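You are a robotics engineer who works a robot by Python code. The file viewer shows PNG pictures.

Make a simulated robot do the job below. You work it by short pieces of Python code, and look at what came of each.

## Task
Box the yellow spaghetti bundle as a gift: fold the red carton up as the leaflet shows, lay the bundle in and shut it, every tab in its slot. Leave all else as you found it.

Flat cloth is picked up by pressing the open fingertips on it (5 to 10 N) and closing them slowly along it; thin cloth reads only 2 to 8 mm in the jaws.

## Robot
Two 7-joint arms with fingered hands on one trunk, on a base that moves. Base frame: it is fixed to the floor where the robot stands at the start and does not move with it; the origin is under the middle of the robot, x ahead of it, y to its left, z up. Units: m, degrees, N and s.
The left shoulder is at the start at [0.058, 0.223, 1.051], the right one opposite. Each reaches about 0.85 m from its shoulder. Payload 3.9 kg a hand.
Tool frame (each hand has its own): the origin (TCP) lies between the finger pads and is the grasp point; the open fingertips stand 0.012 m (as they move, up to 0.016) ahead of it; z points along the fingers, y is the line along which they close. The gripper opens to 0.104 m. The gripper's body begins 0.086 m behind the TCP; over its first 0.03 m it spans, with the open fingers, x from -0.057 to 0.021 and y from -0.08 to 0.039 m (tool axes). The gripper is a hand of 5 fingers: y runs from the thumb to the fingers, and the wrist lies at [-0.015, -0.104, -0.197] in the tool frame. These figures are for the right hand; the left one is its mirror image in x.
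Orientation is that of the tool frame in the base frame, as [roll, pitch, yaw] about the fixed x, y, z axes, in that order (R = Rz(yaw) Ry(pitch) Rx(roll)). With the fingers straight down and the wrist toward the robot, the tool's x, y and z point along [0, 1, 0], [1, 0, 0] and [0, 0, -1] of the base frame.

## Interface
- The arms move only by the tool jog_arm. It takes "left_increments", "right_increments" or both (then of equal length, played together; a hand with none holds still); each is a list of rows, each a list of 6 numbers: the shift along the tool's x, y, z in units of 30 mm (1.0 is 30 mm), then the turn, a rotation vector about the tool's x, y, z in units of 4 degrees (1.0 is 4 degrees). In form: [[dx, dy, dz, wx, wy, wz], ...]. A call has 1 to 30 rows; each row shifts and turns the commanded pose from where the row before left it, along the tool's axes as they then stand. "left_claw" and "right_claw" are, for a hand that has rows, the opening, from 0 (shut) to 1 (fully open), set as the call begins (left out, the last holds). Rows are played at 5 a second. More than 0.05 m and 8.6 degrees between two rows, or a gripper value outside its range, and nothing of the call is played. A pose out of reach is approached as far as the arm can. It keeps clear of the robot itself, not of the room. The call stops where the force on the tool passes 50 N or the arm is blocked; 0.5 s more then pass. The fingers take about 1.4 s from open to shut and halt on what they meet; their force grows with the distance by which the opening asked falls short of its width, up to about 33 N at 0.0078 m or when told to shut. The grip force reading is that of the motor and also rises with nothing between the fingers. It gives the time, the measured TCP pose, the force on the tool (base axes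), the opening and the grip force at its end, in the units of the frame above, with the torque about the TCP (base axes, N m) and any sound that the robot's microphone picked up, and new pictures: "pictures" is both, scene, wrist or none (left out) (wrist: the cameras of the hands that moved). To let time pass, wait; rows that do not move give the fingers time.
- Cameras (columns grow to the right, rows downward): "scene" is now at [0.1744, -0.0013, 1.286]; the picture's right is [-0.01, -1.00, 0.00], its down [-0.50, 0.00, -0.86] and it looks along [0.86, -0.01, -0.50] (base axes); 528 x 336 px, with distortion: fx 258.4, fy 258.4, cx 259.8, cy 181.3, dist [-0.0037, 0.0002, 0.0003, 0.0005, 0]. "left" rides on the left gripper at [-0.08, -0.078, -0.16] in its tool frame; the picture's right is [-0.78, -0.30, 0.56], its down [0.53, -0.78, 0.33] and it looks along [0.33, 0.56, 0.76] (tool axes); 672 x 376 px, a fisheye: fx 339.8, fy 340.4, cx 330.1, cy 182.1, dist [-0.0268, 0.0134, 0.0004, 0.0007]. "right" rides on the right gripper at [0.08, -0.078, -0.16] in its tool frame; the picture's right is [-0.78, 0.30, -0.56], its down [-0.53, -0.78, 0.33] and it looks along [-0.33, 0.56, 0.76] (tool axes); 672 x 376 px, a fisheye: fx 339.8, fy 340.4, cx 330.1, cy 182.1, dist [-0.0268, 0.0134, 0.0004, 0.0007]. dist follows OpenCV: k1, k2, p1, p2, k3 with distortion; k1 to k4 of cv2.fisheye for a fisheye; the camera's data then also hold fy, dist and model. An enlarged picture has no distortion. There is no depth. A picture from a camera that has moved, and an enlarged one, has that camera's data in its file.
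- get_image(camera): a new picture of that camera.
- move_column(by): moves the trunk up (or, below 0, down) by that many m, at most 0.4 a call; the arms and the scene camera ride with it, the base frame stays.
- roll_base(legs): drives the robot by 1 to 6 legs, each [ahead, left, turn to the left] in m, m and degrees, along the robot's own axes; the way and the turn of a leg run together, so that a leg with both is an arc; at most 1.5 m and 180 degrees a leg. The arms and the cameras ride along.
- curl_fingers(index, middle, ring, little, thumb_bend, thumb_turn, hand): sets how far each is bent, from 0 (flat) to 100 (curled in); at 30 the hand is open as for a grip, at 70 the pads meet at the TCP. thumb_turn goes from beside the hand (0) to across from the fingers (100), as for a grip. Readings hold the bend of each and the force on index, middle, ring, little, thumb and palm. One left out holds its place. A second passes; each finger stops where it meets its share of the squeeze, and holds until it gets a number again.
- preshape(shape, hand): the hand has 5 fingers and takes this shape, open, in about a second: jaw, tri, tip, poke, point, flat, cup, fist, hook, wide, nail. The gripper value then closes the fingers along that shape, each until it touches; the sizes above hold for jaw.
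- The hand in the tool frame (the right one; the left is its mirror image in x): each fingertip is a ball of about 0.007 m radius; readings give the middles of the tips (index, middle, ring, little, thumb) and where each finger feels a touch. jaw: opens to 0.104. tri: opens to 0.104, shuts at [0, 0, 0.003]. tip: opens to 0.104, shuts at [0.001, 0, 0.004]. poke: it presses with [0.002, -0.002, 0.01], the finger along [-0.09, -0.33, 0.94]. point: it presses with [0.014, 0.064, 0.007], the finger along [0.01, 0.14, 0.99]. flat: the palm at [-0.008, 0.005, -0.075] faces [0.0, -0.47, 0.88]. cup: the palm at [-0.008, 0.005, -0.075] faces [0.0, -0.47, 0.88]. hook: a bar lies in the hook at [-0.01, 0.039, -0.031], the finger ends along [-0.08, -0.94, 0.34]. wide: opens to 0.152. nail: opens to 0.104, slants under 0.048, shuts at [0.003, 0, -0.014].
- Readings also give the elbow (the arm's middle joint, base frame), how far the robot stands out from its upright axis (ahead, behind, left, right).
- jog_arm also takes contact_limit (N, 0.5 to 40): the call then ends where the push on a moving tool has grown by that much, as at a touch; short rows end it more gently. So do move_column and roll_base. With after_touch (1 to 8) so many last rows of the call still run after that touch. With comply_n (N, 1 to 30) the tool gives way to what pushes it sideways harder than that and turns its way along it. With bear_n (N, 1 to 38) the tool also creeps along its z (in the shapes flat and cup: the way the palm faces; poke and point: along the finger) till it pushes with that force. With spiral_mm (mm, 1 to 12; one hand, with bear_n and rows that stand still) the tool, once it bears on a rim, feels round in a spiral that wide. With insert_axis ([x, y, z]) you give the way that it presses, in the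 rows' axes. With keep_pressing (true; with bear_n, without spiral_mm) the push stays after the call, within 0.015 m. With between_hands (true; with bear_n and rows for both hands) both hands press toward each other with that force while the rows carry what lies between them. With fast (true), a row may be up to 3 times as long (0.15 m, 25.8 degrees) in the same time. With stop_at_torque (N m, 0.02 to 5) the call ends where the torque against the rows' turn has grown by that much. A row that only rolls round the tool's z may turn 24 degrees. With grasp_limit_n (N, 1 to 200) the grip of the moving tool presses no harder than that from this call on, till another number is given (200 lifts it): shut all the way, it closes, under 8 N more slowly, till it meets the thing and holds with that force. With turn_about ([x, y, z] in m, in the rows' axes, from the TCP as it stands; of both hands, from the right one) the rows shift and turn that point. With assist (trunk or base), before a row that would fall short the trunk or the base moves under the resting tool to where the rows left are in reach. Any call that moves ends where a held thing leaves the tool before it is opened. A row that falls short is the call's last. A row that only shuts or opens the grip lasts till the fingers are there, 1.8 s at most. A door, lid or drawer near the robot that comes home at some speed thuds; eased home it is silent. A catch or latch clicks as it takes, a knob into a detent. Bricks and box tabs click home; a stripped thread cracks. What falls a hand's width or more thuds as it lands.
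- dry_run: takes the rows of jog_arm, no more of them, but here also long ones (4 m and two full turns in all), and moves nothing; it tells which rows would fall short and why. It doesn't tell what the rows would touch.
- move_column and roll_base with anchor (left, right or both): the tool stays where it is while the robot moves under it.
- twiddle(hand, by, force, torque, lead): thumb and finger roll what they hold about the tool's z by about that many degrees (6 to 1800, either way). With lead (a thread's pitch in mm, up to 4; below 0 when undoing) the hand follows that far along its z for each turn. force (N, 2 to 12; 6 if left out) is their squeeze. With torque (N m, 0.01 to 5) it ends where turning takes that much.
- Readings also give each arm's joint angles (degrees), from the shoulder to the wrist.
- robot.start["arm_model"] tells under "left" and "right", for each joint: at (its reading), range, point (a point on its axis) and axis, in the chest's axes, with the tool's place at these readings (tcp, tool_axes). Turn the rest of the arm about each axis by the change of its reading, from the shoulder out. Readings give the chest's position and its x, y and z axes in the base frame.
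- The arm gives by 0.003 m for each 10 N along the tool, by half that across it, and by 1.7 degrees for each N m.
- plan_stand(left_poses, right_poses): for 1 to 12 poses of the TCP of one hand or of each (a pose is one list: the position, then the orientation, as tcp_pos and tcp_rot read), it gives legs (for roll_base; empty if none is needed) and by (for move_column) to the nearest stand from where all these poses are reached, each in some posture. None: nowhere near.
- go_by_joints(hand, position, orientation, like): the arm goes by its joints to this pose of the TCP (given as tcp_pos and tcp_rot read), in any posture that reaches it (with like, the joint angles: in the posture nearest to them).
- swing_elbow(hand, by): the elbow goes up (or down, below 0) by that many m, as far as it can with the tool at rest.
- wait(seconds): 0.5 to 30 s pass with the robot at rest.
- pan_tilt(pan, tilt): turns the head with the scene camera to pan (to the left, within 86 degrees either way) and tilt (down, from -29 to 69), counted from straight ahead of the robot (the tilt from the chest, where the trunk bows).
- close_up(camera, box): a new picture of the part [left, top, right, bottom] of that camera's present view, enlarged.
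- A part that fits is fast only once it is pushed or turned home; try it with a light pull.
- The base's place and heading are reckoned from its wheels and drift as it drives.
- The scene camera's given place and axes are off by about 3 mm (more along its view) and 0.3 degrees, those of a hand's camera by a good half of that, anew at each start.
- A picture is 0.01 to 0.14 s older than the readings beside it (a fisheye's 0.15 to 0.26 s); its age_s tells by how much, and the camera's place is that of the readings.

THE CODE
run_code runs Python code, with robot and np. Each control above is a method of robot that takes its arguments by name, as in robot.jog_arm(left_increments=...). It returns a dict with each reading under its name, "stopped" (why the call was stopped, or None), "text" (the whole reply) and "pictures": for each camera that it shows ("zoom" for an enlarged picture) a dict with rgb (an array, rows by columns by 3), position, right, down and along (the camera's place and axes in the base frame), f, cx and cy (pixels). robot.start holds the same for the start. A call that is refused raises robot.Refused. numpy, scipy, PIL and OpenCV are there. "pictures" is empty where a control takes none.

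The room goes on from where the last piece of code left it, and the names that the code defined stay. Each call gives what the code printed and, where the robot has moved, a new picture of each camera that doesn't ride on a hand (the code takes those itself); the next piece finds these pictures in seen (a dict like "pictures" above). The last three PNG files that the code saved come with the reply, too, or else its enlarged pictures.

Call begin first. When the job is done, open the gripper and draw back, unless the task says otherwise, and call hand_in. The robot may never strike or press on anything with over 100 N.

Request:
begin()

```text
The code runs in /workdir/runs/start0.
t: 0.0
left_tcp_pos: [0.5394, 0.2225, 1.0458]
left_tcp_rot: [-179.9, 0.0, 90.1]
left_force: [0.9, -0.3, -0.3]
left_torque: [-0.01, 0.02, 0.01]
left_finger_gap: 0.1036
left_gripper_force: 0.1
left_shape: jaw
left_bend: [30.0, 30.0, 30.0, 30.0, 30.0, 97.0]
left_finger forces: [0.0, 0.0, 0.0, 0.0, 0.0, 0.0]
left_fingertips: [[-0.0057, 0.0575, 0.0034], [0.0112, 0.0593, 0.0044], [0.0277, 0.0606, -0.0004], [0.0435, 0.0568, -0.019], [0.0006, -0.0593, 0.0025]]
left_joint angles: [91.0, 38.1, -38.9, 103.2, 58.1, -112.9, 42.5]
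left_elbow: [0.3236, 0.4124, 1.025]
right_tcp_pos: [0.4583, -0.1931, 0.9492]
right_tcp_rot: [-179.9, 0.0, 89.9]
right_force: [0.1, 0.0, -0.4]
right_torque: [-0.02, 0.0, 0.02]
right_finger_gap: 0.1038
right_gripper_force: 0.0
right_shape: jaw
right_bend: [30.0, 30.0, 30.0, 30.0, 30.0, 97.0]
right_finger forces: [0.0, 0.0, 0.1, 0.0, 0.1, 0.1]
right_fingertips: [[0.0058, 0.0587, 0.0033], [-0.011, 0.059, 0.0035], [-0.0286, 0.0592, -0.0001], [-0.0441, 0.0583, -0.0189], [-0.0003, -0.0588, 0.0025]]
right_joint angles: [82.3, 48.9, -47.8, 128.6, -118.5, 106.5, -117.4]
right_elbow: [0.2758, -0.4597, 0.9947]
trunk travel left (down, up): [-0.175, 0.216]
robot x, y, heading: [0.0016, -0.0023, 0.3]
stands out: [0.616, 0.423, 0.495, 0.536]
chest position: [0.0204, -0.0005, 1.0561]
chest axes: [[0.9857, 0.0, -0.1686], [0.0, 1.0, 0.0001], [0.1686, -0.0001, 0.9857]]
head pan, tilt: [-0.7, 20.5]
at 0 s; pictures: scene
```

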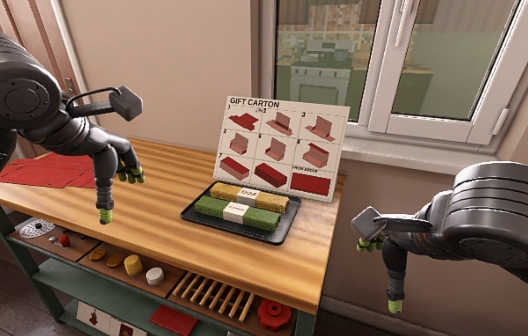

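```python
import numpy as np, cv2
from PIL import Image
print(robot.start.keys())
print(robot.start['arm_model'])
r=robot.close_up(camera='scene',box=[210,90,355,205])
print(r['text'])
z=r['pictures']['zoom']; print(z['rgb'].shape, {k:v for k,v in z.items() if k!='rgb'})
Image.fromarray(z['rgb']).save('a.png')
r=robot.close_up(camera='scene',box=[0,130,130,220])
Image.fromarray(r['pictures']['zoom']['rgb']).save('b.png')
```

```text
dict_keys(['stopped', 'text', 't', 'left_tcp_pos', 'left_tcp_rot', 'left_force', 'left_torque', 'left_finger_gap', 'left_gripper_force', 'left_shape', 'left_bend', 'left_finger forces', 'left_fingertips', 'left_joint angles', 'left_elbow', 'right_tcp_pos', 'right_tcp_rot', 'right_force', 'right_torque', 'right_finger_gap', 'right_gripper_force', 'right_shape', 'right_bend', 'right_finger forces', 'right_fingertips', 'right_joint angles', 'right_elbow', 'trunk travel left (down, up)', 'robot x, y, heading', 'stands out', 'chest position', 'chest axes', 'head pan, tilt', 'pictures', 'arm_model'])
{'left': {'at': [91.03, 38.09, -38.86, 103.21, 58.12, -112.92, 42.45], 'range': [[-66.0, 170.0], [-23.0, 147.0], [-147.0, 147.0], [2.0, 144.0], [-164.0, 164.0], [-115.0, 115.0], [-172.0, 172.0]], 'point': [[0.0377, 0.1536, 0.0003], [0.0377, 0.2231, 0.0003], [0.1151, 0.2838, 0.0019], [0.3029, 0.4153, 0.0212], [0.3376, 0.3649, 0.0988], [0.3749, 0.2371, 0.2555], [0.415, 0.2371, 0.2178]], 'axis': [[0.0, -1.0, 0.0001], [-0.02, 0.0001, 0.9998], [-0.7869, -0.6169, -0.0157], [0.4928, -0.6129, -0.6177], [-0.1818, 0.6216, -0.7619], [-0.4623, -0.7379, -0.4917], [-0.7286, 0.0, 0.685]], 'slides': [False, False, False, False, False, False, False], 'tcp': [0.5113, 0.2221, 0.0788], 'tool_axes': [[0.0, 1.0, -0.0001], [0.9855, 0.0001, 0.1696], [0.1696, -0.0001, -0.9855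]]}, 'right': {'at': [82.3, 48.85, -47.85, 128.59, -118.46, 106.54, -117.41], 'range': [[-66.0, 170.0], [-23.0, 147.0], [-147.0, 147.0], [2.0, 144.0], [-164.0, 164.0], [-115.0, 115.0], [-172.0, 172.0]], 'point': [[0.0377, -0.1535, 0.0004], [0.0377, -0.223, 0.0004], [0.1018, -0.297, -0.0082], [0.2642, -0.4599, -0.0162], [0.2916, -0.3832, 0.0398], [0.3111, -0.2083, 0.146], [0.3512, -0.2083, 0.1083]], 'axis': [[0.0, -1.0, 0.0001], [-0.132, -0.0001, -0.9912], [0.6522, -0.753, -0.0868], [-0.4031, -0.4415, 0.8016], [0.0949, 0.851, 0.5165], [-0.6081, 0.4603, -0.6467], [0.7285, 0.0, -0.685]], 'slides': [False, False, False, False, False, False, False], 'tcp': [0.4475, -0.1933, -0.0307], 'tool_axes': [[-0.0001, 1.0, 0.0], [0.9855, 0.0001, 0.1695], [0.1695, 0.0, -0.9855]]}}
2.91 times; it has an f, cx and cy of its own
(335, 528, 3) {'position': array([ 0.1744, -0.0013,  1.286 ]), 'right': array([-0.0129, -0.9999,  0.0021]), 'down': array([-0.5027,  0.0046, -0.8645]), 'along': array([ 0.8644, -0.0122, -0.5027]), 'f': 751.5, 'cx': 198.0, 'cy': 265.8, 'age_s': 0.024}
at 0 s; pictures: a.png, b.png
```

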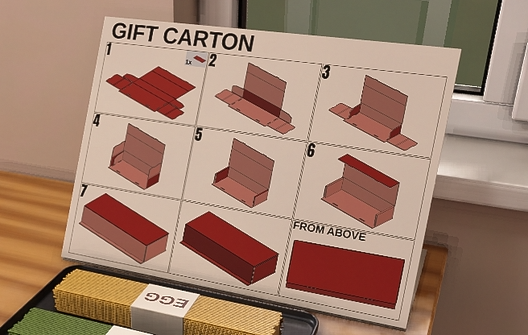

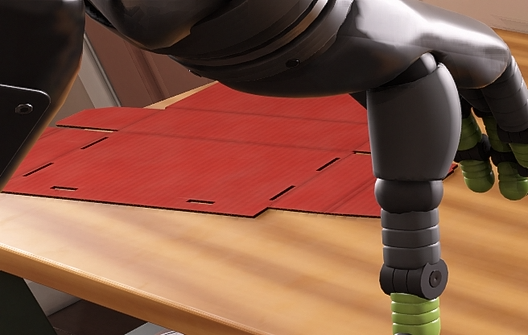

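```python
def cu(cam,box,name=None,scale=1):
    r=robot.close_up(camera=cam,box=box)
    z=r['pictures']['zoom']
    if name:
        im=Image.fromarray(z['rgb'])
        if scale!=1: im=im.resize((int(im.width*scale),int(im.height*scale)),Image.LANCZOS)
        im.save(name)
    return z
cu('scene',[222,102,298,150],'a.png',2)
cu('scene',[280,106,356,154],'b.png',2)
cu('scene',[215,128,291,176],'c.png',2)
```

```text
at 0 s; pictures: a.png, b.png, c.png
```

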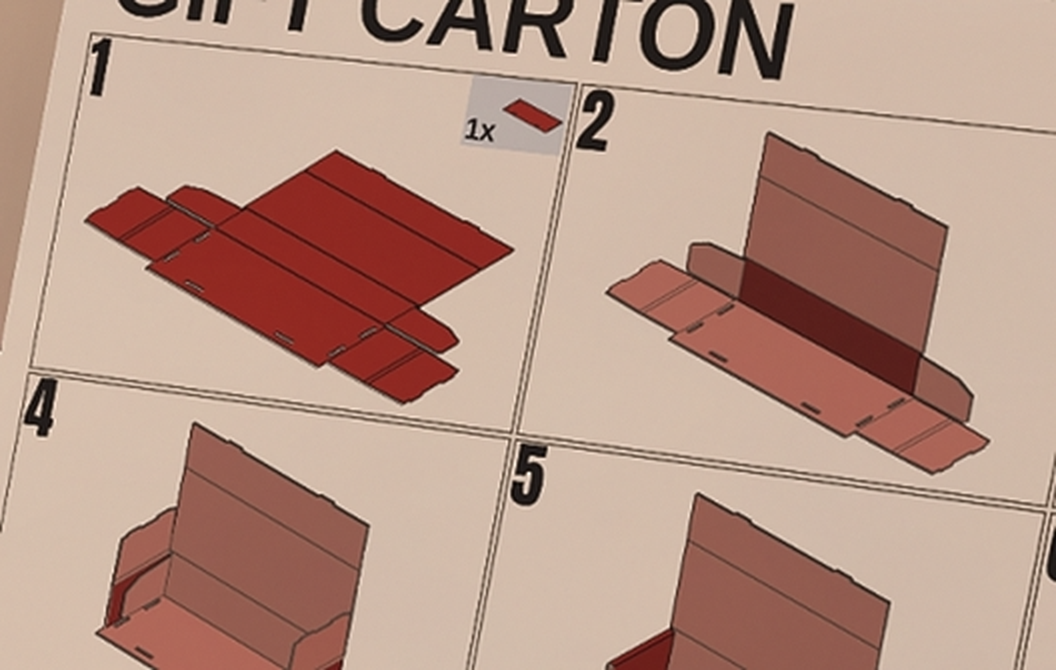

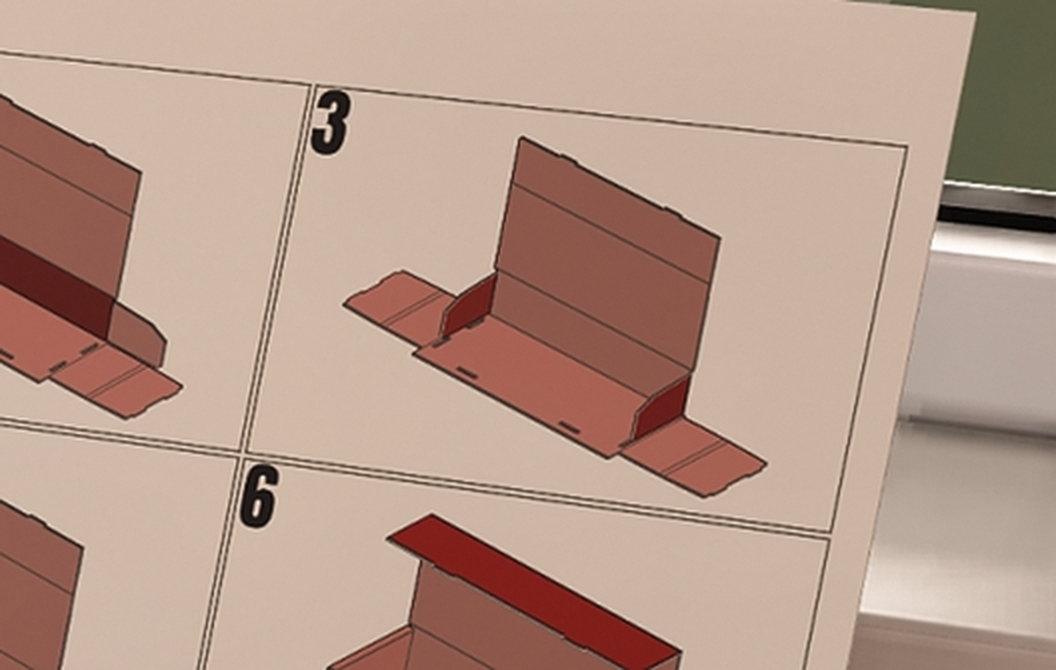

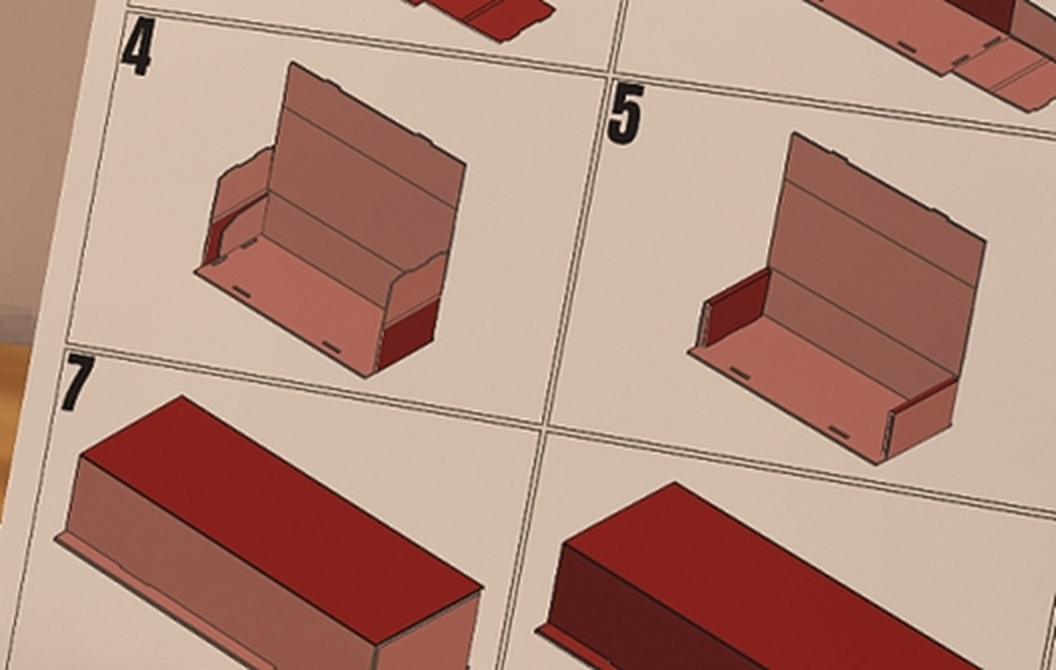

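```python
cu('scene',[275,132,351,180],'a.png',2)
cu('scene',[212,150,300,200],'b.png',2)
r=robot.pan_tilt(pan=35,tilt=30)
print(r['text'])
```

```text
t: 1.4
left_tcp_pos: [0.5395, 0.2224, 1.0457]
left_tcp_rot: [-179.9, 0.0, 90.1]
left_force: [0.6, -0.4, -1.1]
left_torque: [0.01, 0.01, -0.01]
left_finger_gap: 0.1036
left_gripper_force: 0.0
left_shape: jaw
left_bend: [30.0, 30.0, 30.0, 30.0, 30.0, 97.0]
left_finger forces: [0.0, 0.0, 0.0, 0.1, 0.0, 0.0]
left_fingertips: [[-0.0057, 0.0575, 0.0034], [0.0112, 0.0593, 0.0044], [0.0277, 0.0606, -0.0004], [0.0435, 0.0568, -0.019], [0.0006, -0.0593, 0.0025]]
left_joint angles: [91.0, 38.1, -38.9, 103.1, 58.1, -112.9, 42.4]
left_elbow: [0.3236, 0.4124, 1.025]
right_tcp_pos: [0.4583, -0.1931, 0.9491]
right_tcp_rot: [-179.9, 0.0, 89.9]
right_force: [-0.7, -0.1, 0.3]
right_torque: [0.0, -0.02, -0.03]
right_finger_gap: 0.1038
right_gripper_force: 0.0
right_shape: jaw
right_bend: [30.0, 30.0, 30.0, 30.0, 30.0, 97.0]
right_finger forces: [0.1, 0.0, 0.1, 0.0, 0.0, 0.0]
right_fingertips: [[0.0058, 0.0587, 0.0033], [-0.011, 0.059, 0.0035], [-0.0286, 0.0592, -0.0001], [-0.0441, 0.0583, -0.0189], [-0.0003, -0.0588, 0.0025]]
right_joint angles: [82.3, 48.9, -47.8, 128.5, -118.4, 106.5, -117.4]
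right_elbow: [0.2758, -0.4597, 0.9947]
trunk travel left (down, up): [-0.175, 0.216]
robot x, y, heading: [0.0016, -0.0023, 0.3]
stands out: [0.616, 0.423, 0.495, 0.536]
chest position: [0.0204, -0.0004, 1.0561]
chest axes: [[0.9857, 0.0, -0.1686], [0.0, 1.0, 0.0], [0.1686, 0.0, 0.9857]]
head pan, tilt: [34.9, 30.1]
at 1 s; pictures: scene, a.png, b.png
```

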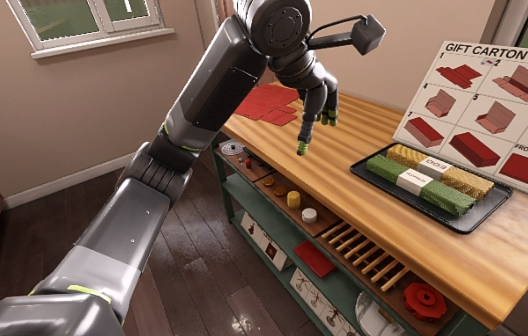

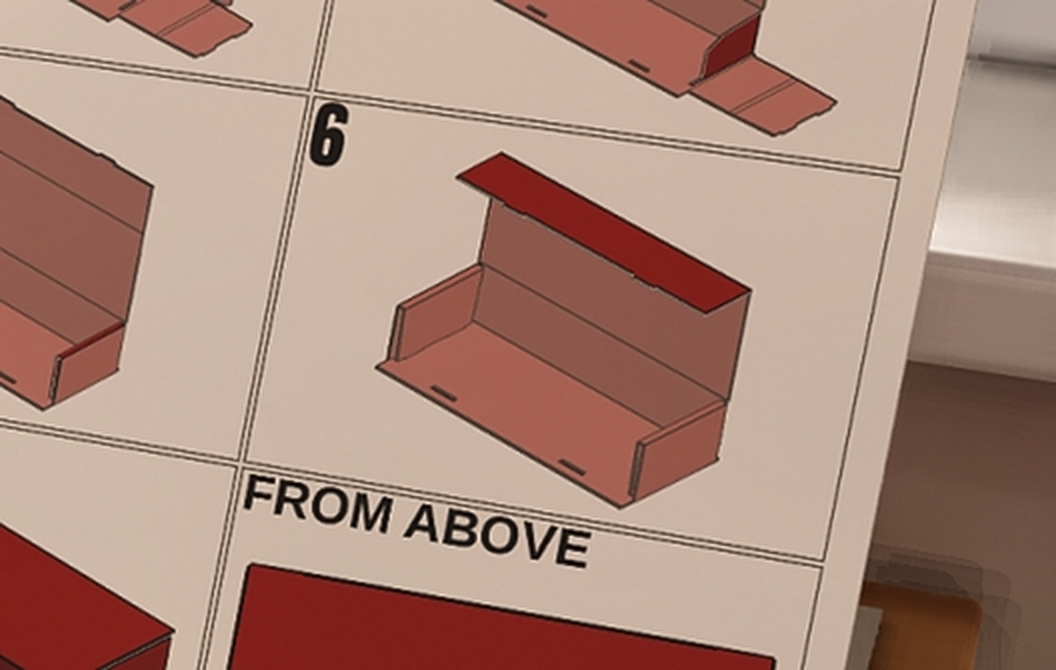

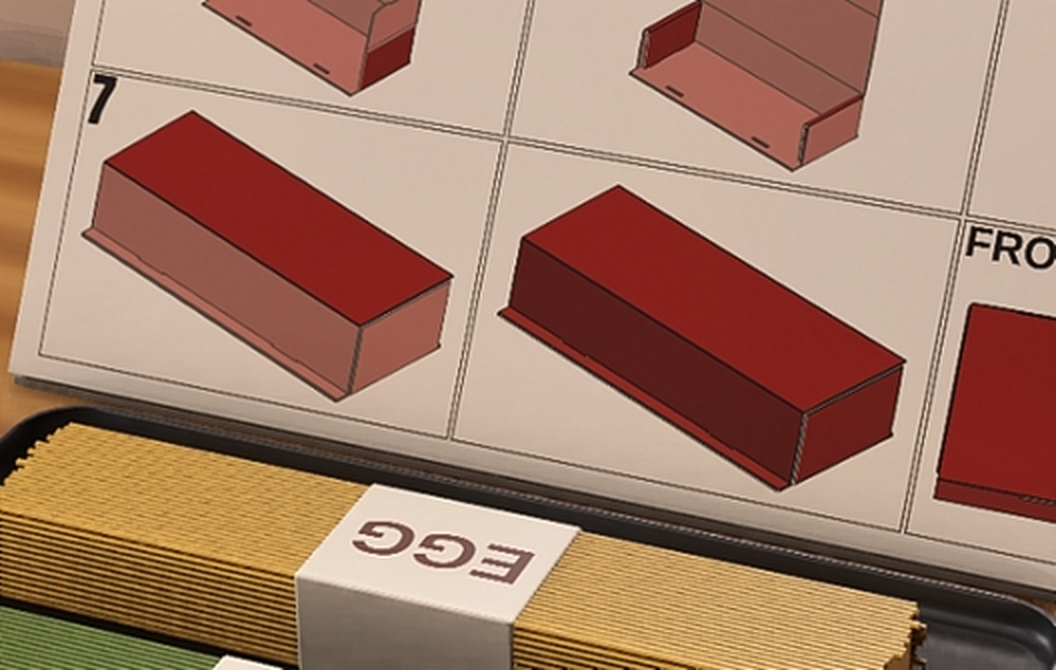

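```python
S0=robot.start['pictures']['scene']; S1=seen['scene']
print({k:v for k,v in S1.items() if k!='rgb'})
r=robot.get_image(camera='left'); L0=r['pictures']['left']; Image.fromarray(L0['rgb']).save('a.png')
print({k:v for k,v in L0.items() if k!='rgb'})
r=robot.get_image(camera='right'); R0=r['pictures']['right']; Image.fromarray(R0['rgb']).save('b.png')
Image.fromarray(S0['rgb']).resize((1584,1008),Image.LANCZOS).save('c.png')
```

```text
{'position': array([0.1532, 0.0517, 1.2741]), 'right': array([ 0.5642, -0.82  , -0.0965]), 'down': array([-0.5508, -0.2866, -0.7839]), 'along': array([ 0.6151,  0.4954, -0.6133]), 'f': 258.4, 'cx': 259.8, 'cy': 181.3, 'fy': 258.4, 'dist': array([-0.0037,  0.0002,  0.0003,  0.0005,  0.    ]), 'model': 'radial', 'age_s': 0.049}
{'position': array([0.4613, 0.1404, 1.2042]), 'right': array([-0.2962, -0.7761, -0.5568]), 'down': array([-0.778 ,  0.5342, -0.3308]), 'along': array([ 0.5541,  0.3352, -0.762 ]), 'f': 339.8, 'cx': 330.1, 'cy': 182.1, 'fy': 340.4, 'dist': array([-0.0268,  0.0134,  0.0004,  0.0007]), 'model': 'fisheye', 'age_s': 0.22}
at 1 s; pictures: a.png, b.png, c.png
```

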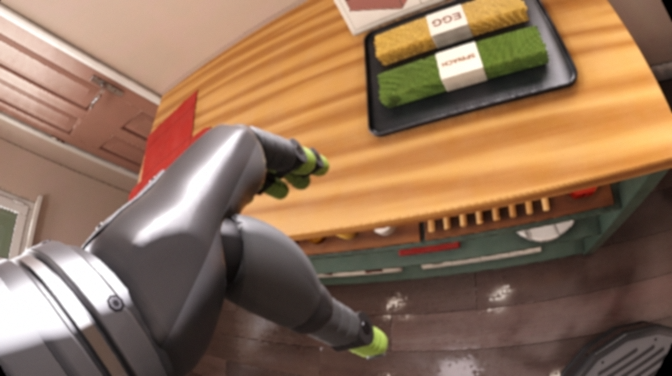

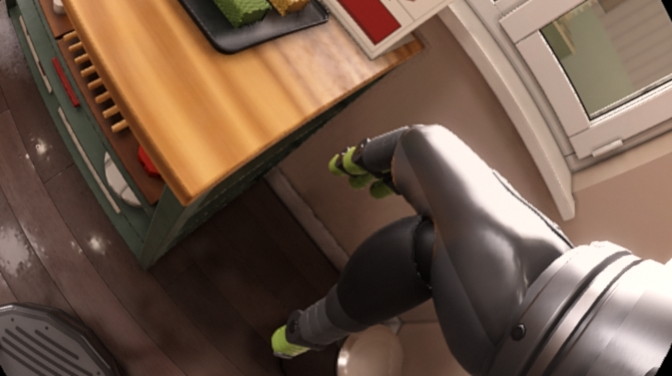

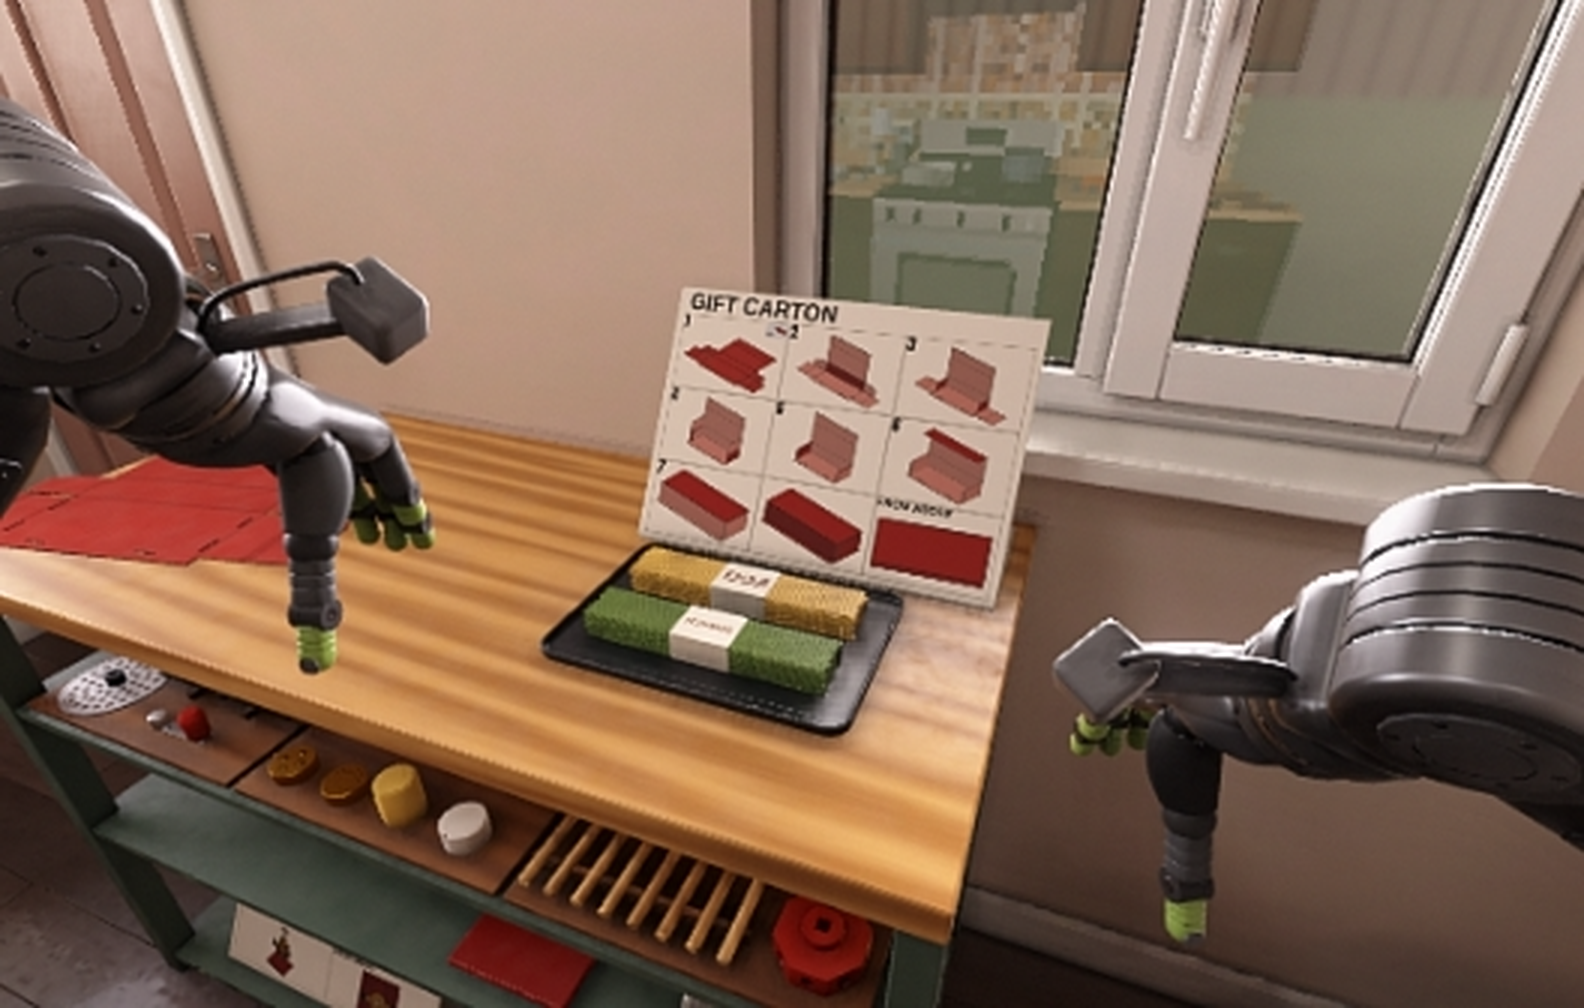

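```python
src = r'''
import numpy as np, cv2
from PIL import Image, ImageDraw
from scipy.spatial.transform import Rotation as Rot
np.set_printoptions(precision=4,suppress=True,linewidth=160)
def K_of(p): return np.array([[p['f'],0,p['cx']],[0,p.get('fy',p['f']),p['cy']],[0,0,1.]])
def Rc(p): return np.stack([p['right'],p['down'],p['along']],1)
def ray(p,u,v):
    pt=np.array([[[u,v]]],float); K=K_of(p)
    if p.get('model')=='fisheye': n=cv2.fisheye.undistortPoints(pt,K,np.array(p['dist'],float))[0,0]
    elif 'dist' in p: n=cv2.undistortPoints(pt,K,np.array(p['dist'],float))[0,0]
    else: n=np.array([(u-p['cx'])/K[0,0],(v-p['cy'])/K[1,1]])
    d=Rc(p)@np.array([n[0],n[1],1.]); return np.array(p['position']),d/np.linalg.norm(d)
def proj(p,X):
    X=np.atleast_2d(np.array(X,float)); c=(X-p['position'])@np.linalg.inv(Rc(p)).T; K=K_of(p)
    if p.get('model')=='fisheye':
        r=np.hypot(c[:,0],c[:,1])+1e-12; th=np.arctan2(r,c[:,2]); k=p['dist']
        td=th*(1+k[0]*th**2+k[1]*th**4+k[2]*th**6+k[3]*th**8)
        return np.stack([K[0,0]*td*c[:,0]/r+K[0,2],K[1,1]*td*c[:,1]/r+K[1,2]],1)
    D=np.array(p['dist'],float) if 'dist' in p else np.zeros(5)
    return cv2.projectPoints(c,np.zeros(3),np.zeros(3),K,D)[0][:,0]
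def onz(p,u,v,z):
    o,d=ray(p,u,v); return o+d*(z-o[2])/d[2]
def onplane(p,u,v,P,n):
    o,d=ray(p,u,v); return o+d*np.dot(np.array(P)-o,n)/np.dot(d,n)
def tri(*obs):
    A=np.zeros((3,3)); b=np.zeros(3); rs=[ray(*o) for o in obs]
    for o,d in rs:
        M=np.eye(3)-np.outer(d,d); A+=M; b+=M@o
    X=np.linalg.solve(A,b)
    return X,np.array([np.linalg.norm(np.cross(X-o,d)) for o,d in rs])
'''
open('geo.py','w').write(src); exec(src)
print('corner',tri((S0,317,305),(R0,190,198)))
print('tray near right',tri((S0,279,243),(R0,224,52),(L0,575,82)))
print('tray near left',tri((S0,181,214),(L0,372,135)))
print('far right',tri((S0,346,176),(R0,424,46)))
```

```text
corner (array([ 0.4897, -0.1181,  0.8214]), array([0.0007, 0.0007]))
tray near right (array([ 0.6533, -0.056 ,  0.8258]), array([0.0026, 0.0019, 0.0041]))
tray near left (array([0.7482, 0.2117, 0.8471]), array([0.0036, 0.0036]))
far right (array([ 0.9622, -0.3125,  0.8469]), array([0.002, 0.002]))
at 1 s; pictures: none, as the robot has not moved
```

```python
zt=0.822
for n,(u,v) in dict(c=(317,305),e1=(200,264.5),e2=(0,198),fr=(346,176),fl=(128,138),cart_near_right=(63,188),c2=(0,181),cfar=(50,153)).items():
    print(n,onz(S0,u,v,zt))
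for n,(u,v) in dict(c=(220,128),e=(350,207),e2=(470,280),fl=(300,76),a=(283,126),b=(232,113)).items():
    print(n,onz(S1,u,v,zt))
```

```text
c [ 0.4888 -0.1184  0.822 ]
e1 [0.5932 0.1298 0.822 ]
e2 [0.8737 0.825  0.822 ]
fr [ 1.0084 -0.3327  0.822 ]
fl [1.4107 0.6431 0.822 ]
cart_near_right [0.9332 0.6612 0.822 ]
c2 [0.9836 0.9185 0.822 ]
cfar [1.2291 0.9082 0.822 ]
c [0.8178 0.7568 0.822 ]
e [0.6255 0.1644 0.822 ]
e2 [ 0.5471 -0.0769  0.822 ]
fl [1.5122 0.7619 0.822 ]
a [0.9333 0.5327 0.822 ]
b [0.9533 0.8055 0.822 ]
at 1 s; pictures: none, as the robot has not moved
```

```python
r=robot.pan_tilt(pan=80,tilt=40); Image.fromarray(r['pictures']['scene']['rgb']).resize((1056,672),Image.LANCZOS).save('a.png')
r=robot.pan_tilt(pan=0,tilt=65); Image.fromarray(r['pictures']['scene']['rgb']).resize((1056,672),Image.LANCZOS).save('b.png')
r=robot.pan_tilt(pan=-70,tilt=45); Image.fromarray(r['pictures']['scene']['rgb']).resize((1056,672),Image.LANCZOS).save('c.png')
r=robot.pan_tilt(pan=0,tilt=35)
```

```text
at 8 s; pictures: scene, a.png, b.png, c.png
```

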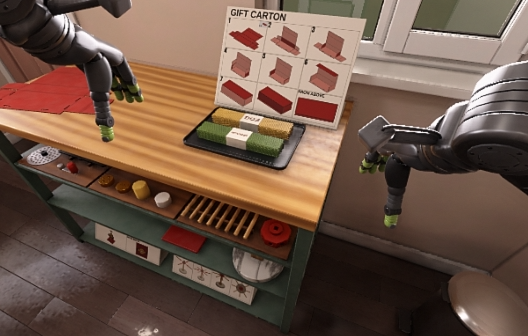

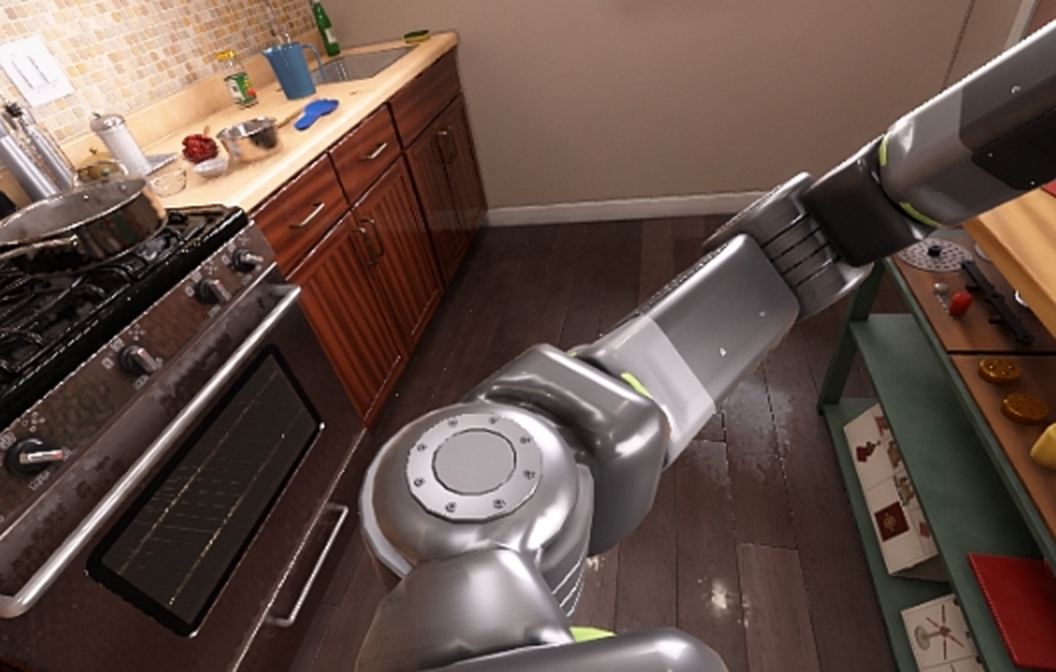

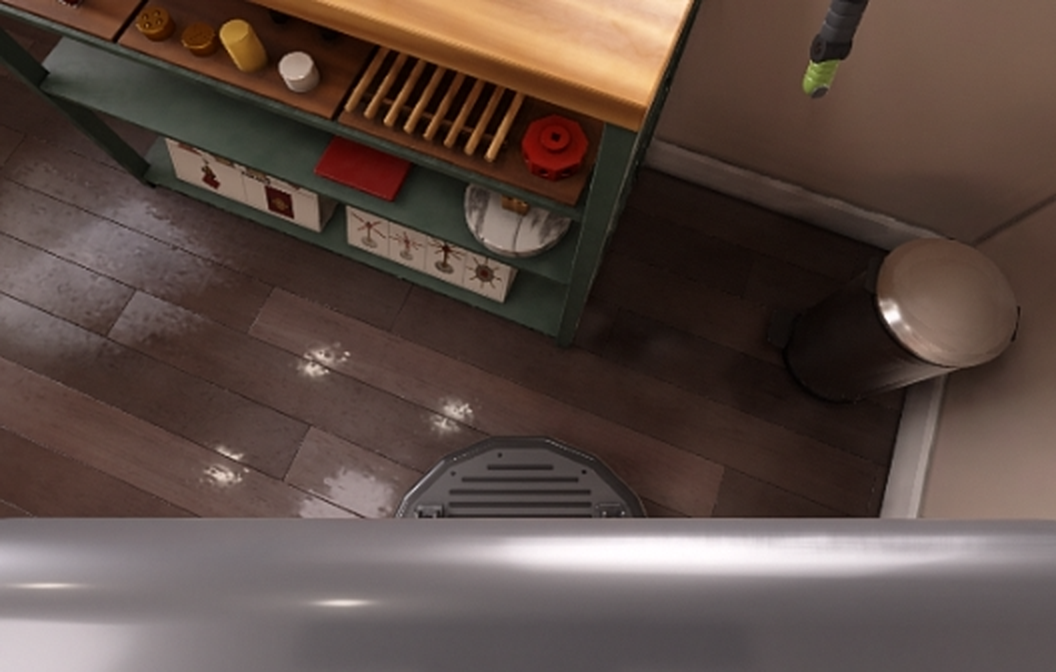

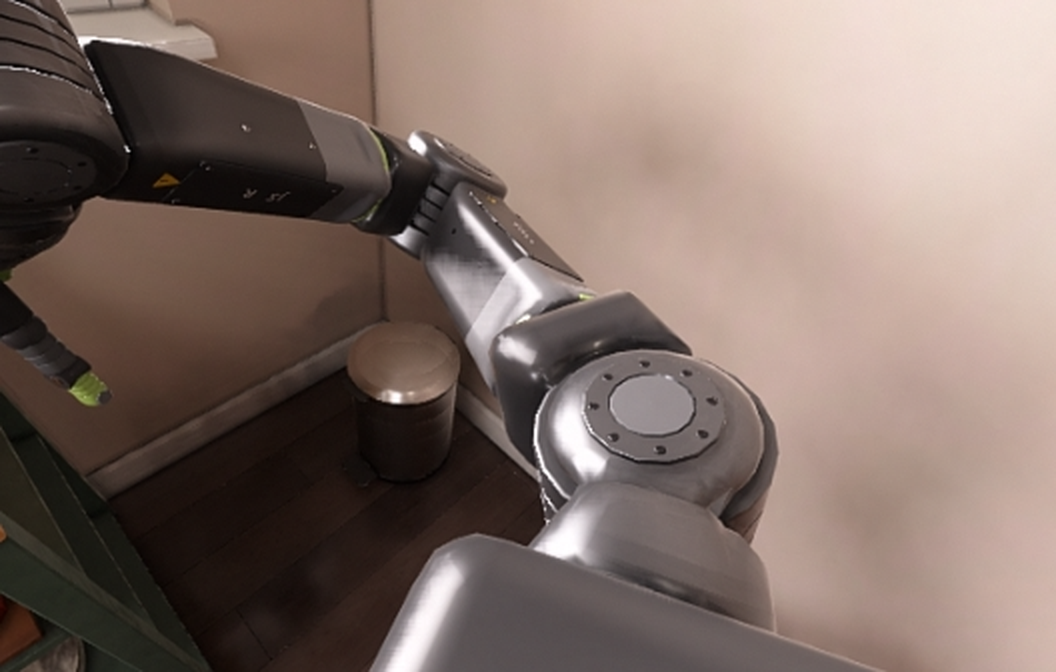

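```python
r=robot.pan_tilt(pan=85,tilt=40); P=r['pictures']['scene']; Image.fromarray(P['rgb']).resize((1056,672),Image.LANCZOS).save('a.png')
r=robot.pan_tilt(pan=0,tilt=35)
```

```text
at 12 s; pictures: scene, a.png
```

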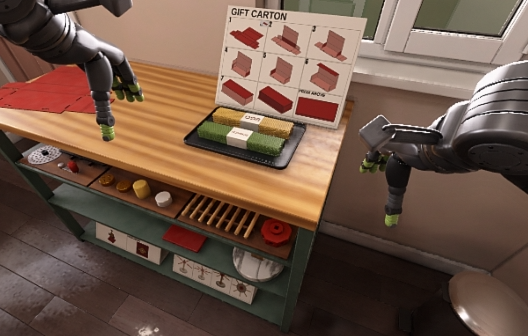

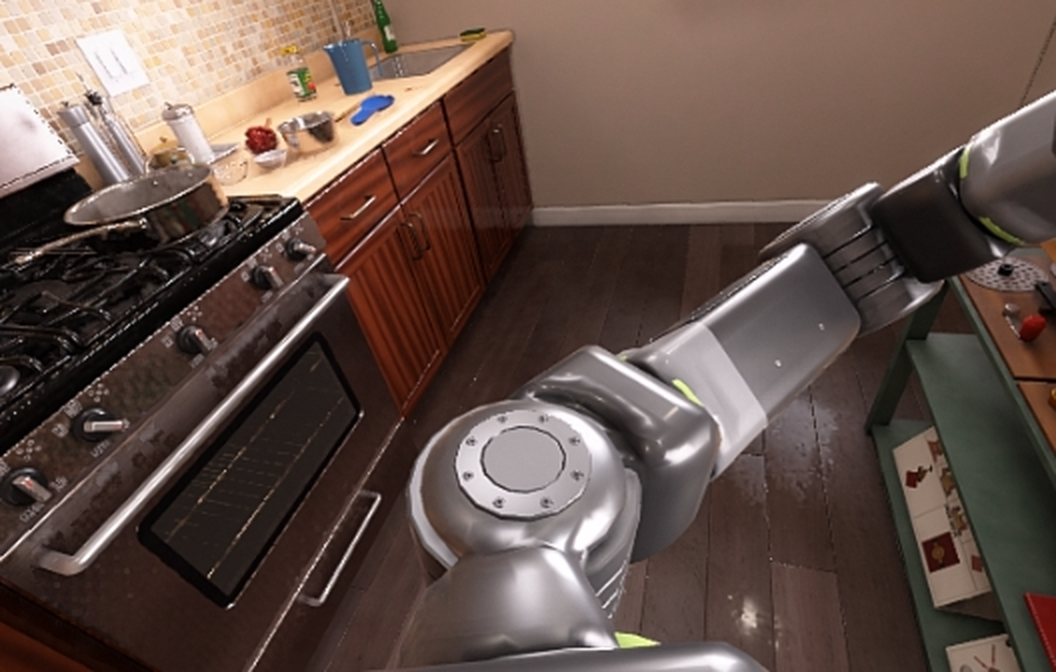

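```python
a=np.radians(-22.2); nT=np.array([np.cos(a),np.sin(a),0]); tT=np.array([-np.sin(a),np.cos(a),0])
for n,(u,v,z) in dict(cab=(530,222,0.),cab2=(403,417,0.1),ctr=(513,35,0.9),ctr2=(305,200,0.9),h1=(343,283,0.76),h2=(75,570,0.76),leg=(868,432,0),wall=(800,222,0),dh=(378,497,0.2)).items():
    X=onz(P,u/2,v/2,z); print(n,X,round(X@nT,3),round(X@tT,3))
```

```text
cab [0.1641 2.759  0.    ] -0.891 2.616
cab2 [-0.3992  1.308   0.1   ] -0.864 1.06
ctr [0.2218 2.663  0.9   ] -0.801 2.549
ctr2 [-0.3437  1.1779  0.9   ] -0.763 0.961
h1 [-0.2934  1.0497  0.76  ] -0.668 0.861
h2 [-0.531   0.4559  0.76  ] -0.664 0.221
leg [0.9665 1.0011 0.    ] 0.517 1.292
wall [1.3765 2.2101 0.    ] 0.439 2.566
dh [-0.4008  0.9237  0.2   ] -0.72 0.704
at 12 s; pictures: none, as the robot has not moved
```

```python
r=robot.roll_base(legs=[[0,0,-22.5],[0,1.0,0]]); print(r['text'])
r=robot.pan_tilt(pan=0,tilt=35)
```

```text
t: 18.8
left_tcp_pos: [0.9557, 0.9383, 1.0466]
left_tcp_rot: [-179.9, 0.0, 68.3]
left_force: [0.1, 0.0, 0.1]
left_torque: [-0.03, -0.01, 0.0]
left_finger_gap: 0.1036
left_gripper_force: 0.1
left_shape: jaw
left_bend: [30.0, 30.0, 30.0, 30.0, 30.0, 97.0]
left_finger forces: [0.0, 0.1, 0.0, 0.0, 0.1, 0.0]
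left_fingertips: [[-0.0057, 0.0575, 0.0034], [0.0112, 0.0593, 0.0044], [0.0277, 0.0606, -0.0004], [0.0435, 0.0568, -0.019], [0.0006, -0.0593, 0.0025]]
left_joint angles: [91.0, 38.0, -38.9, 103.1, 58.1, -112.9, 42.5]
left_elbow: [0.8275, 1.1976, 1.0266]
right_tcp_pos: [0.7276, 0.583, 0.9478]
right_tcp_rot: [-179.9, 0.1, 68.3]
right_force: [0.0, -0.6, -0.2]
right_torque: [-0.05, -0.03, -0.02]
right_finger_gap: 0.1038
right_gripper_force: 0.2
right_shape: jaw
right_bend: [30.0, 30.0, 30.0, 30.0, 30.0, 97.0]
right_finger forces: [0.0, 0.0, 0.0, 0.0, 0.1, 0.0]
right_fingertips: [[0.0058, 0.0587, 0.0033], [-0.011, 0.059, 0.0035], [-0.0286, 0.0592, -0.0001], [-0.0441, 0.0583, -0.0189], [-0.0003, -0.0588, 0.0025]]
right_joint angles: [82.3, 48.9, -47.8, 128.6, -118.4, 106.5, -117.5]
right_elbow: [0.4619, 0.4014, 0.9962]
trunk travel left (down, up): [-0.175, 0.216]
robot x, y, heading: [0.3738, 0.9311, -21.5]
stands out: [0.616, 0.423, 0.497, 0.535]
chest position: [0.392, 0.9257, 1.056]
chest axes: [[0.9156, -0.3651, -0.1686], [0.3701, 0.929, -0.0016], [0.1572, -0.061, 0.9857]]
head pan, tilt: [0.1, 35.0]
at 20 s; pictures: scene
```

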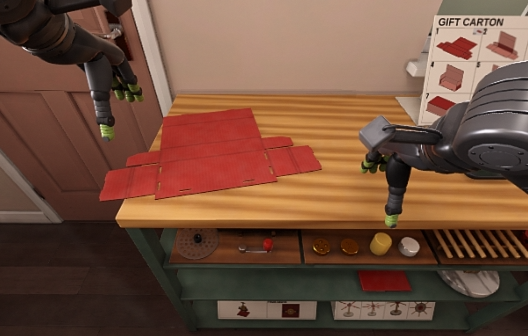

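```python
S2=seen['scene']
Z1=cu('scene',[90,95,335,215],'a.png',2.5)
Z2=cu('scene',[92,135,200,205],'b.png',2)
Z3=cu('scene',[225,120,333,190],'c.png',2)
```

```text
at 20 s; pictures: a.png, b.png, c.png
```

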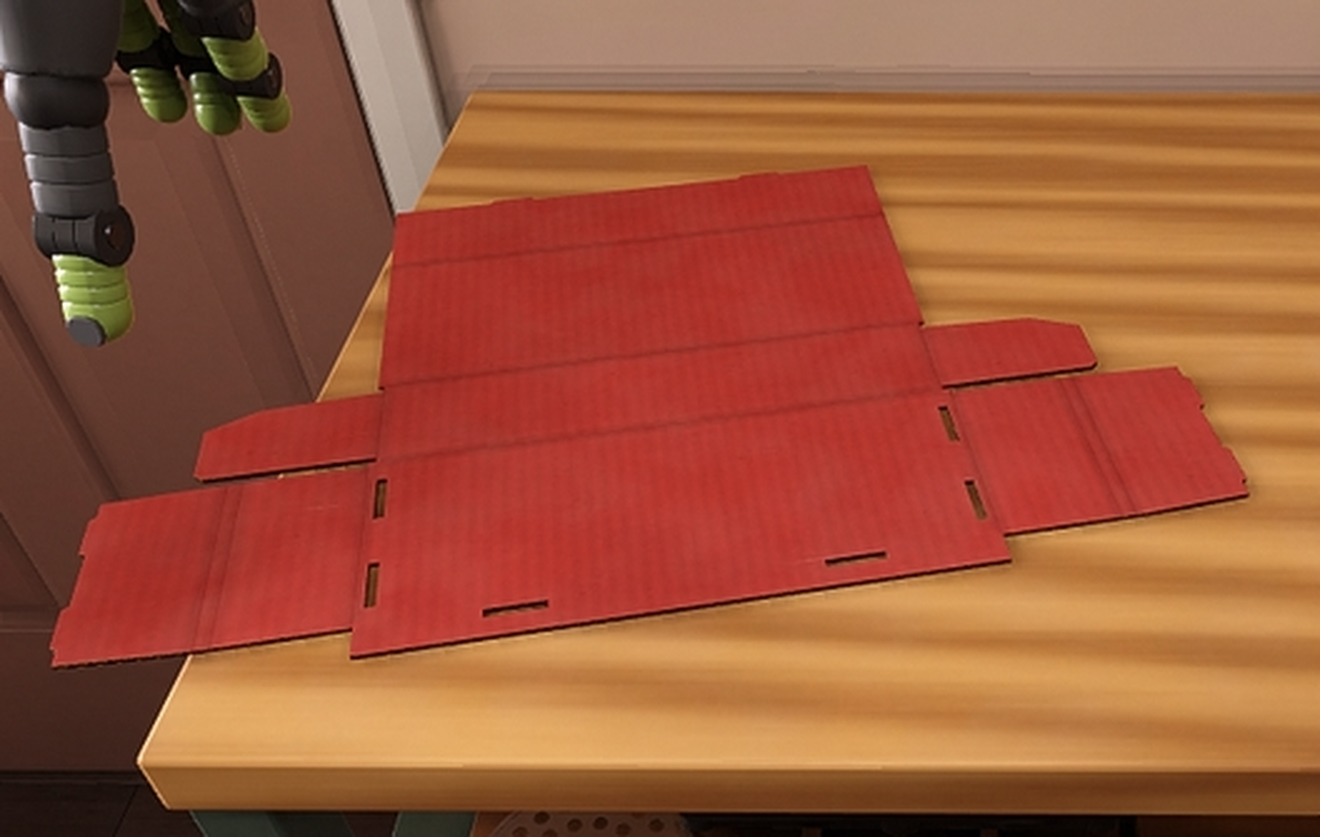

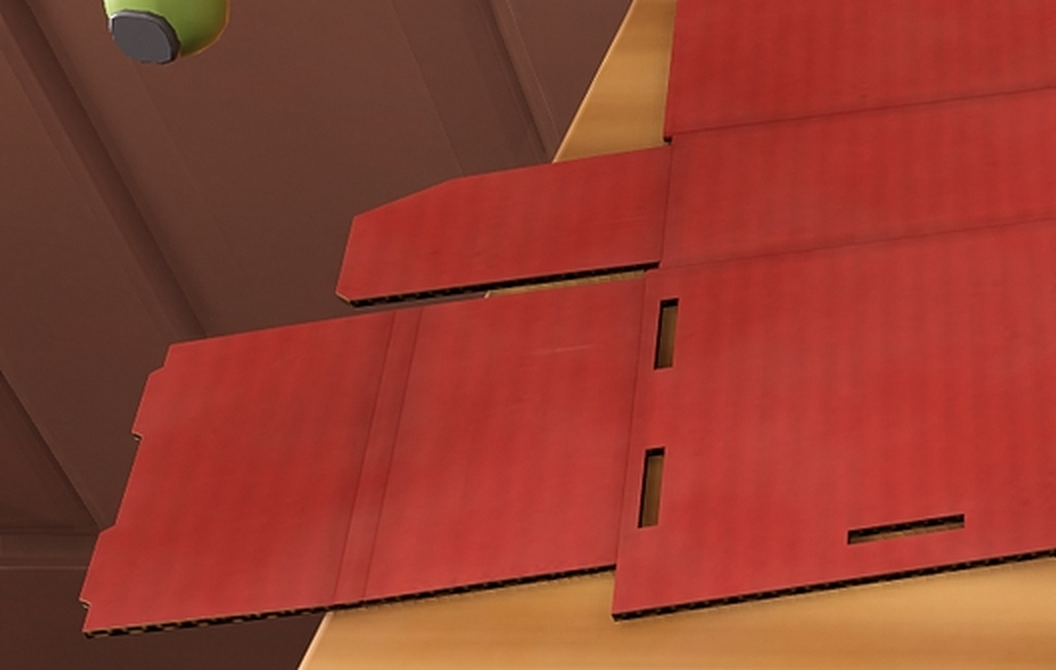

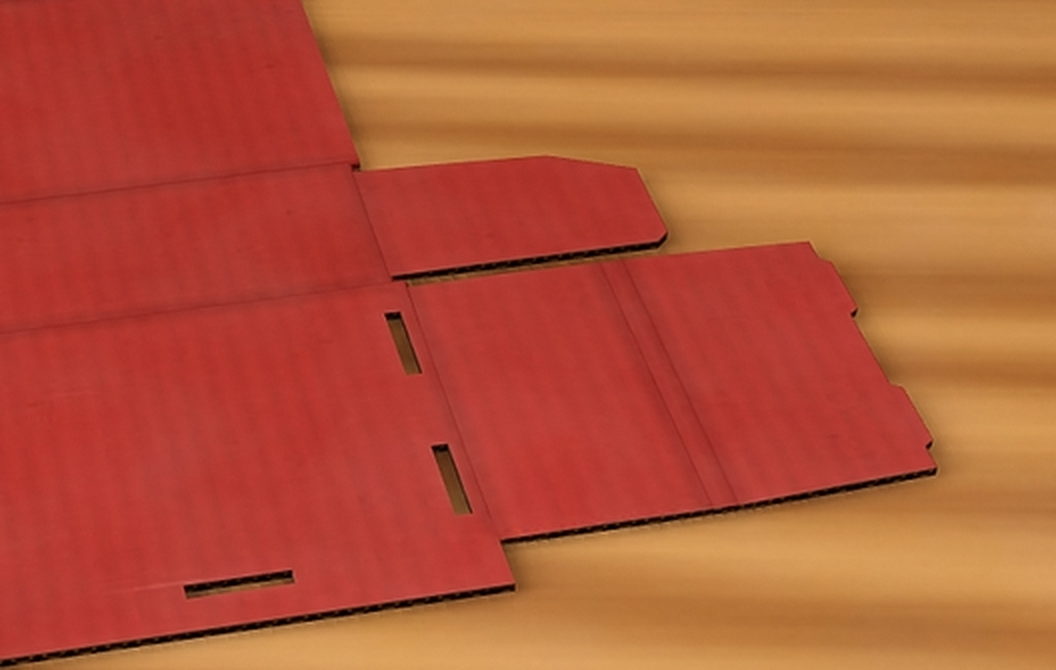

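```python
def P1(u,v,z=0.825): return onz(Z1,(u+.5)/2.5-.5,(v+.5)/2.5-.5,z)
def P2(u,v,z=0.825): return onz(Z2,(u+.5)/2-.5,(v+.5)/2-.5,z)
def P3(u,v,z=0.825): return onz(Z3,(u+.5)/2-.5,(v+.5)/2-.5,z)
e0=P1(140,762,.822); e1=P1(1319,770,.822); e2=P1(472,92,.822); e3=P1(1319,92,.822)
print(e0,e1,e2,e3)
print('edge ang',np.degrees(np.arctan2(*(e0-e1)[[1,0]])),np.degrees(np.arctan2(*(e2-e0)[[1,0]])),np.degrees(np.arctan2(*(e2-e3)[[1,0]])))
A=P2(613,613); B=P3(514,585)
ey=(A-B); Lb=np.linalg.norm(ey); ey/=Lb; ex=np.array([ey[1],-ey[0],0]); O=(A+B)/2
print(A,B,Lb,np.degrees(np.arctan2(ex[1],ex[0])))
def c(X): return np.round(np.array([(X-O)@ex,(X-O)@ey])*1000,1)
for n,X in dict(Lwing_front=P2(617,565),Lhinge_back=P2(646,270),Lw1f=P2(365,598),Lw2f=P2(333,604),Lw3f=P2(84,631),Lw3b=P2(170,346),Lw1b=P2(421,308),Lw2b=P2(394,311),Lw0b=P2(644,278),
  tab1a=P2(81,600),tab1b=P2(101,532),tab2a=P2(134,434),tab2b=P2(150,372),
  slotL1a=P2(639,528),slotL1b=P2(664,447),slotL2a=P2(654,369),slotL2b=P2(678,298),slotFa=P2(848,545),slotFb=P2(964,514),
  earL0=P2(660,262),earL1=P2(354,300),earL2=P2(337,292),earL3=P2(354,217),earL4=P2(450,180),earL5=P2(672,145),lidL=P2(665,135),
  Rwing_front=P3(501,539),Rhinge_back=P3(405,281),Rw1f=P3(710,507),Rw2f=P3(738,503),Rw3f=P3(937,467),Rw3b=P3(808,242),
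  slotR1a=P3(470,513),slotR1b=P3(431,446),slotR2a=P3(421,373),slotR2b=P3(385,313),slotF2a=P3(186,599),slotF2b=P3(292,570),
  earR0=P3(392,275),earR1=P3(659,241),earR2=P3(667,233),earR3=P3(637,168),earR4=P3(545,155),earR5=P3(354,171),lidR=P3(358,162),
  flapL=P1(393,266),flapR=P1(882,213),endL=P1(398,214),endR=P1(866,166),t1=P1(493,201),t2=P1(536,197),t3=P1(740,175),t4=P1(779,172)).items(): print(n,c(X))
```

```text
[0.9492 1.0313 0.822 ] [0.7741 0.6012 0.822 ] [1.4783 0.8196 0.822 ] [1.2636 0.2798 0.822 ]
edge ang 67.85207564028377 -21.811098398259695 68.3102920919538
[0.9728 0.948  0.825 ] [0.9227 0.6663 0.825 ] 0.2860936976334295 -10.082458086647208
Lwing_front [ 15.8 143.4]
Lhinge_back [127.1 144.5]
Lw1f [ 16.8 201.3]
Lw2f [ 16.3 208.4]
Lw3f [ 19.1 264.4]
Lw3b [120.5 265.2]
Lw1b [123.1 202.4]
Lw2b [123.2 209.4]
Lw0b [123.7 144.8]
tab1a [ 29.7 267.4]
tab1b [ 52.4 267.7]
tab2a [ 87.2 267.3]
tab2b [110.9 268.2]
slotL1a [ 27.4 139.1]
slotL1b [ 55.3 135. ]
slotL2a [ 85.7 139.6]
slotL2b [113.4 135.2]
slotFa [11.3 88.9]
slotFb [16.2 61.1]
earL0 [129.8 141. ]
earL1 [130.1 220.5]
earL2 [134.4 225.5]
earL3 [166.9 226. ]
earL4 [178.7 201.9]
earL5 [182.7 141.2]
lidL [187.9 143.5]
Rwing_front [  17.  -143.9]
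Rhinge_back [ 127.4 -143.2]
Rw1f [  17.8 -200.4]
Rw2f [  17.8 -208. ]
Rw3f [  20.7 -264.2]
Rw3b [ 121.8 -263.4]
slotR1a [  28.2 -138.4]
slotR1b [  55.9 -134.4]
slotR2a [  86.1 -138.5]
slotR2b [ 114.1 -134.4]
slotF2a [ 11.7 -61. ]
slotF2b [ 16.6 -89.1]
earR0 [ 130.9 -140.1]
earR1 [ 131.  -220.6]
earR2 [ 134.3 -224. ]
earR3 [ 167.8 -224.7]
earR4 [ 180.1 -198.9]
earR5 [ 183.6 -139.8]
lidR [ 188. -142.]
flapL [303.  143.9]
flapR [ 303.4 -140.6]
endL [360.7 144.4]
endR [ 360.8 -141. ]
t1 [364.6  88.7]
t2 [364.2  63. ]
t3 [365.6 -62. ]
t4 [364.4 -86.4]
at 20 s; pictures: none, as the robot has not moved
```

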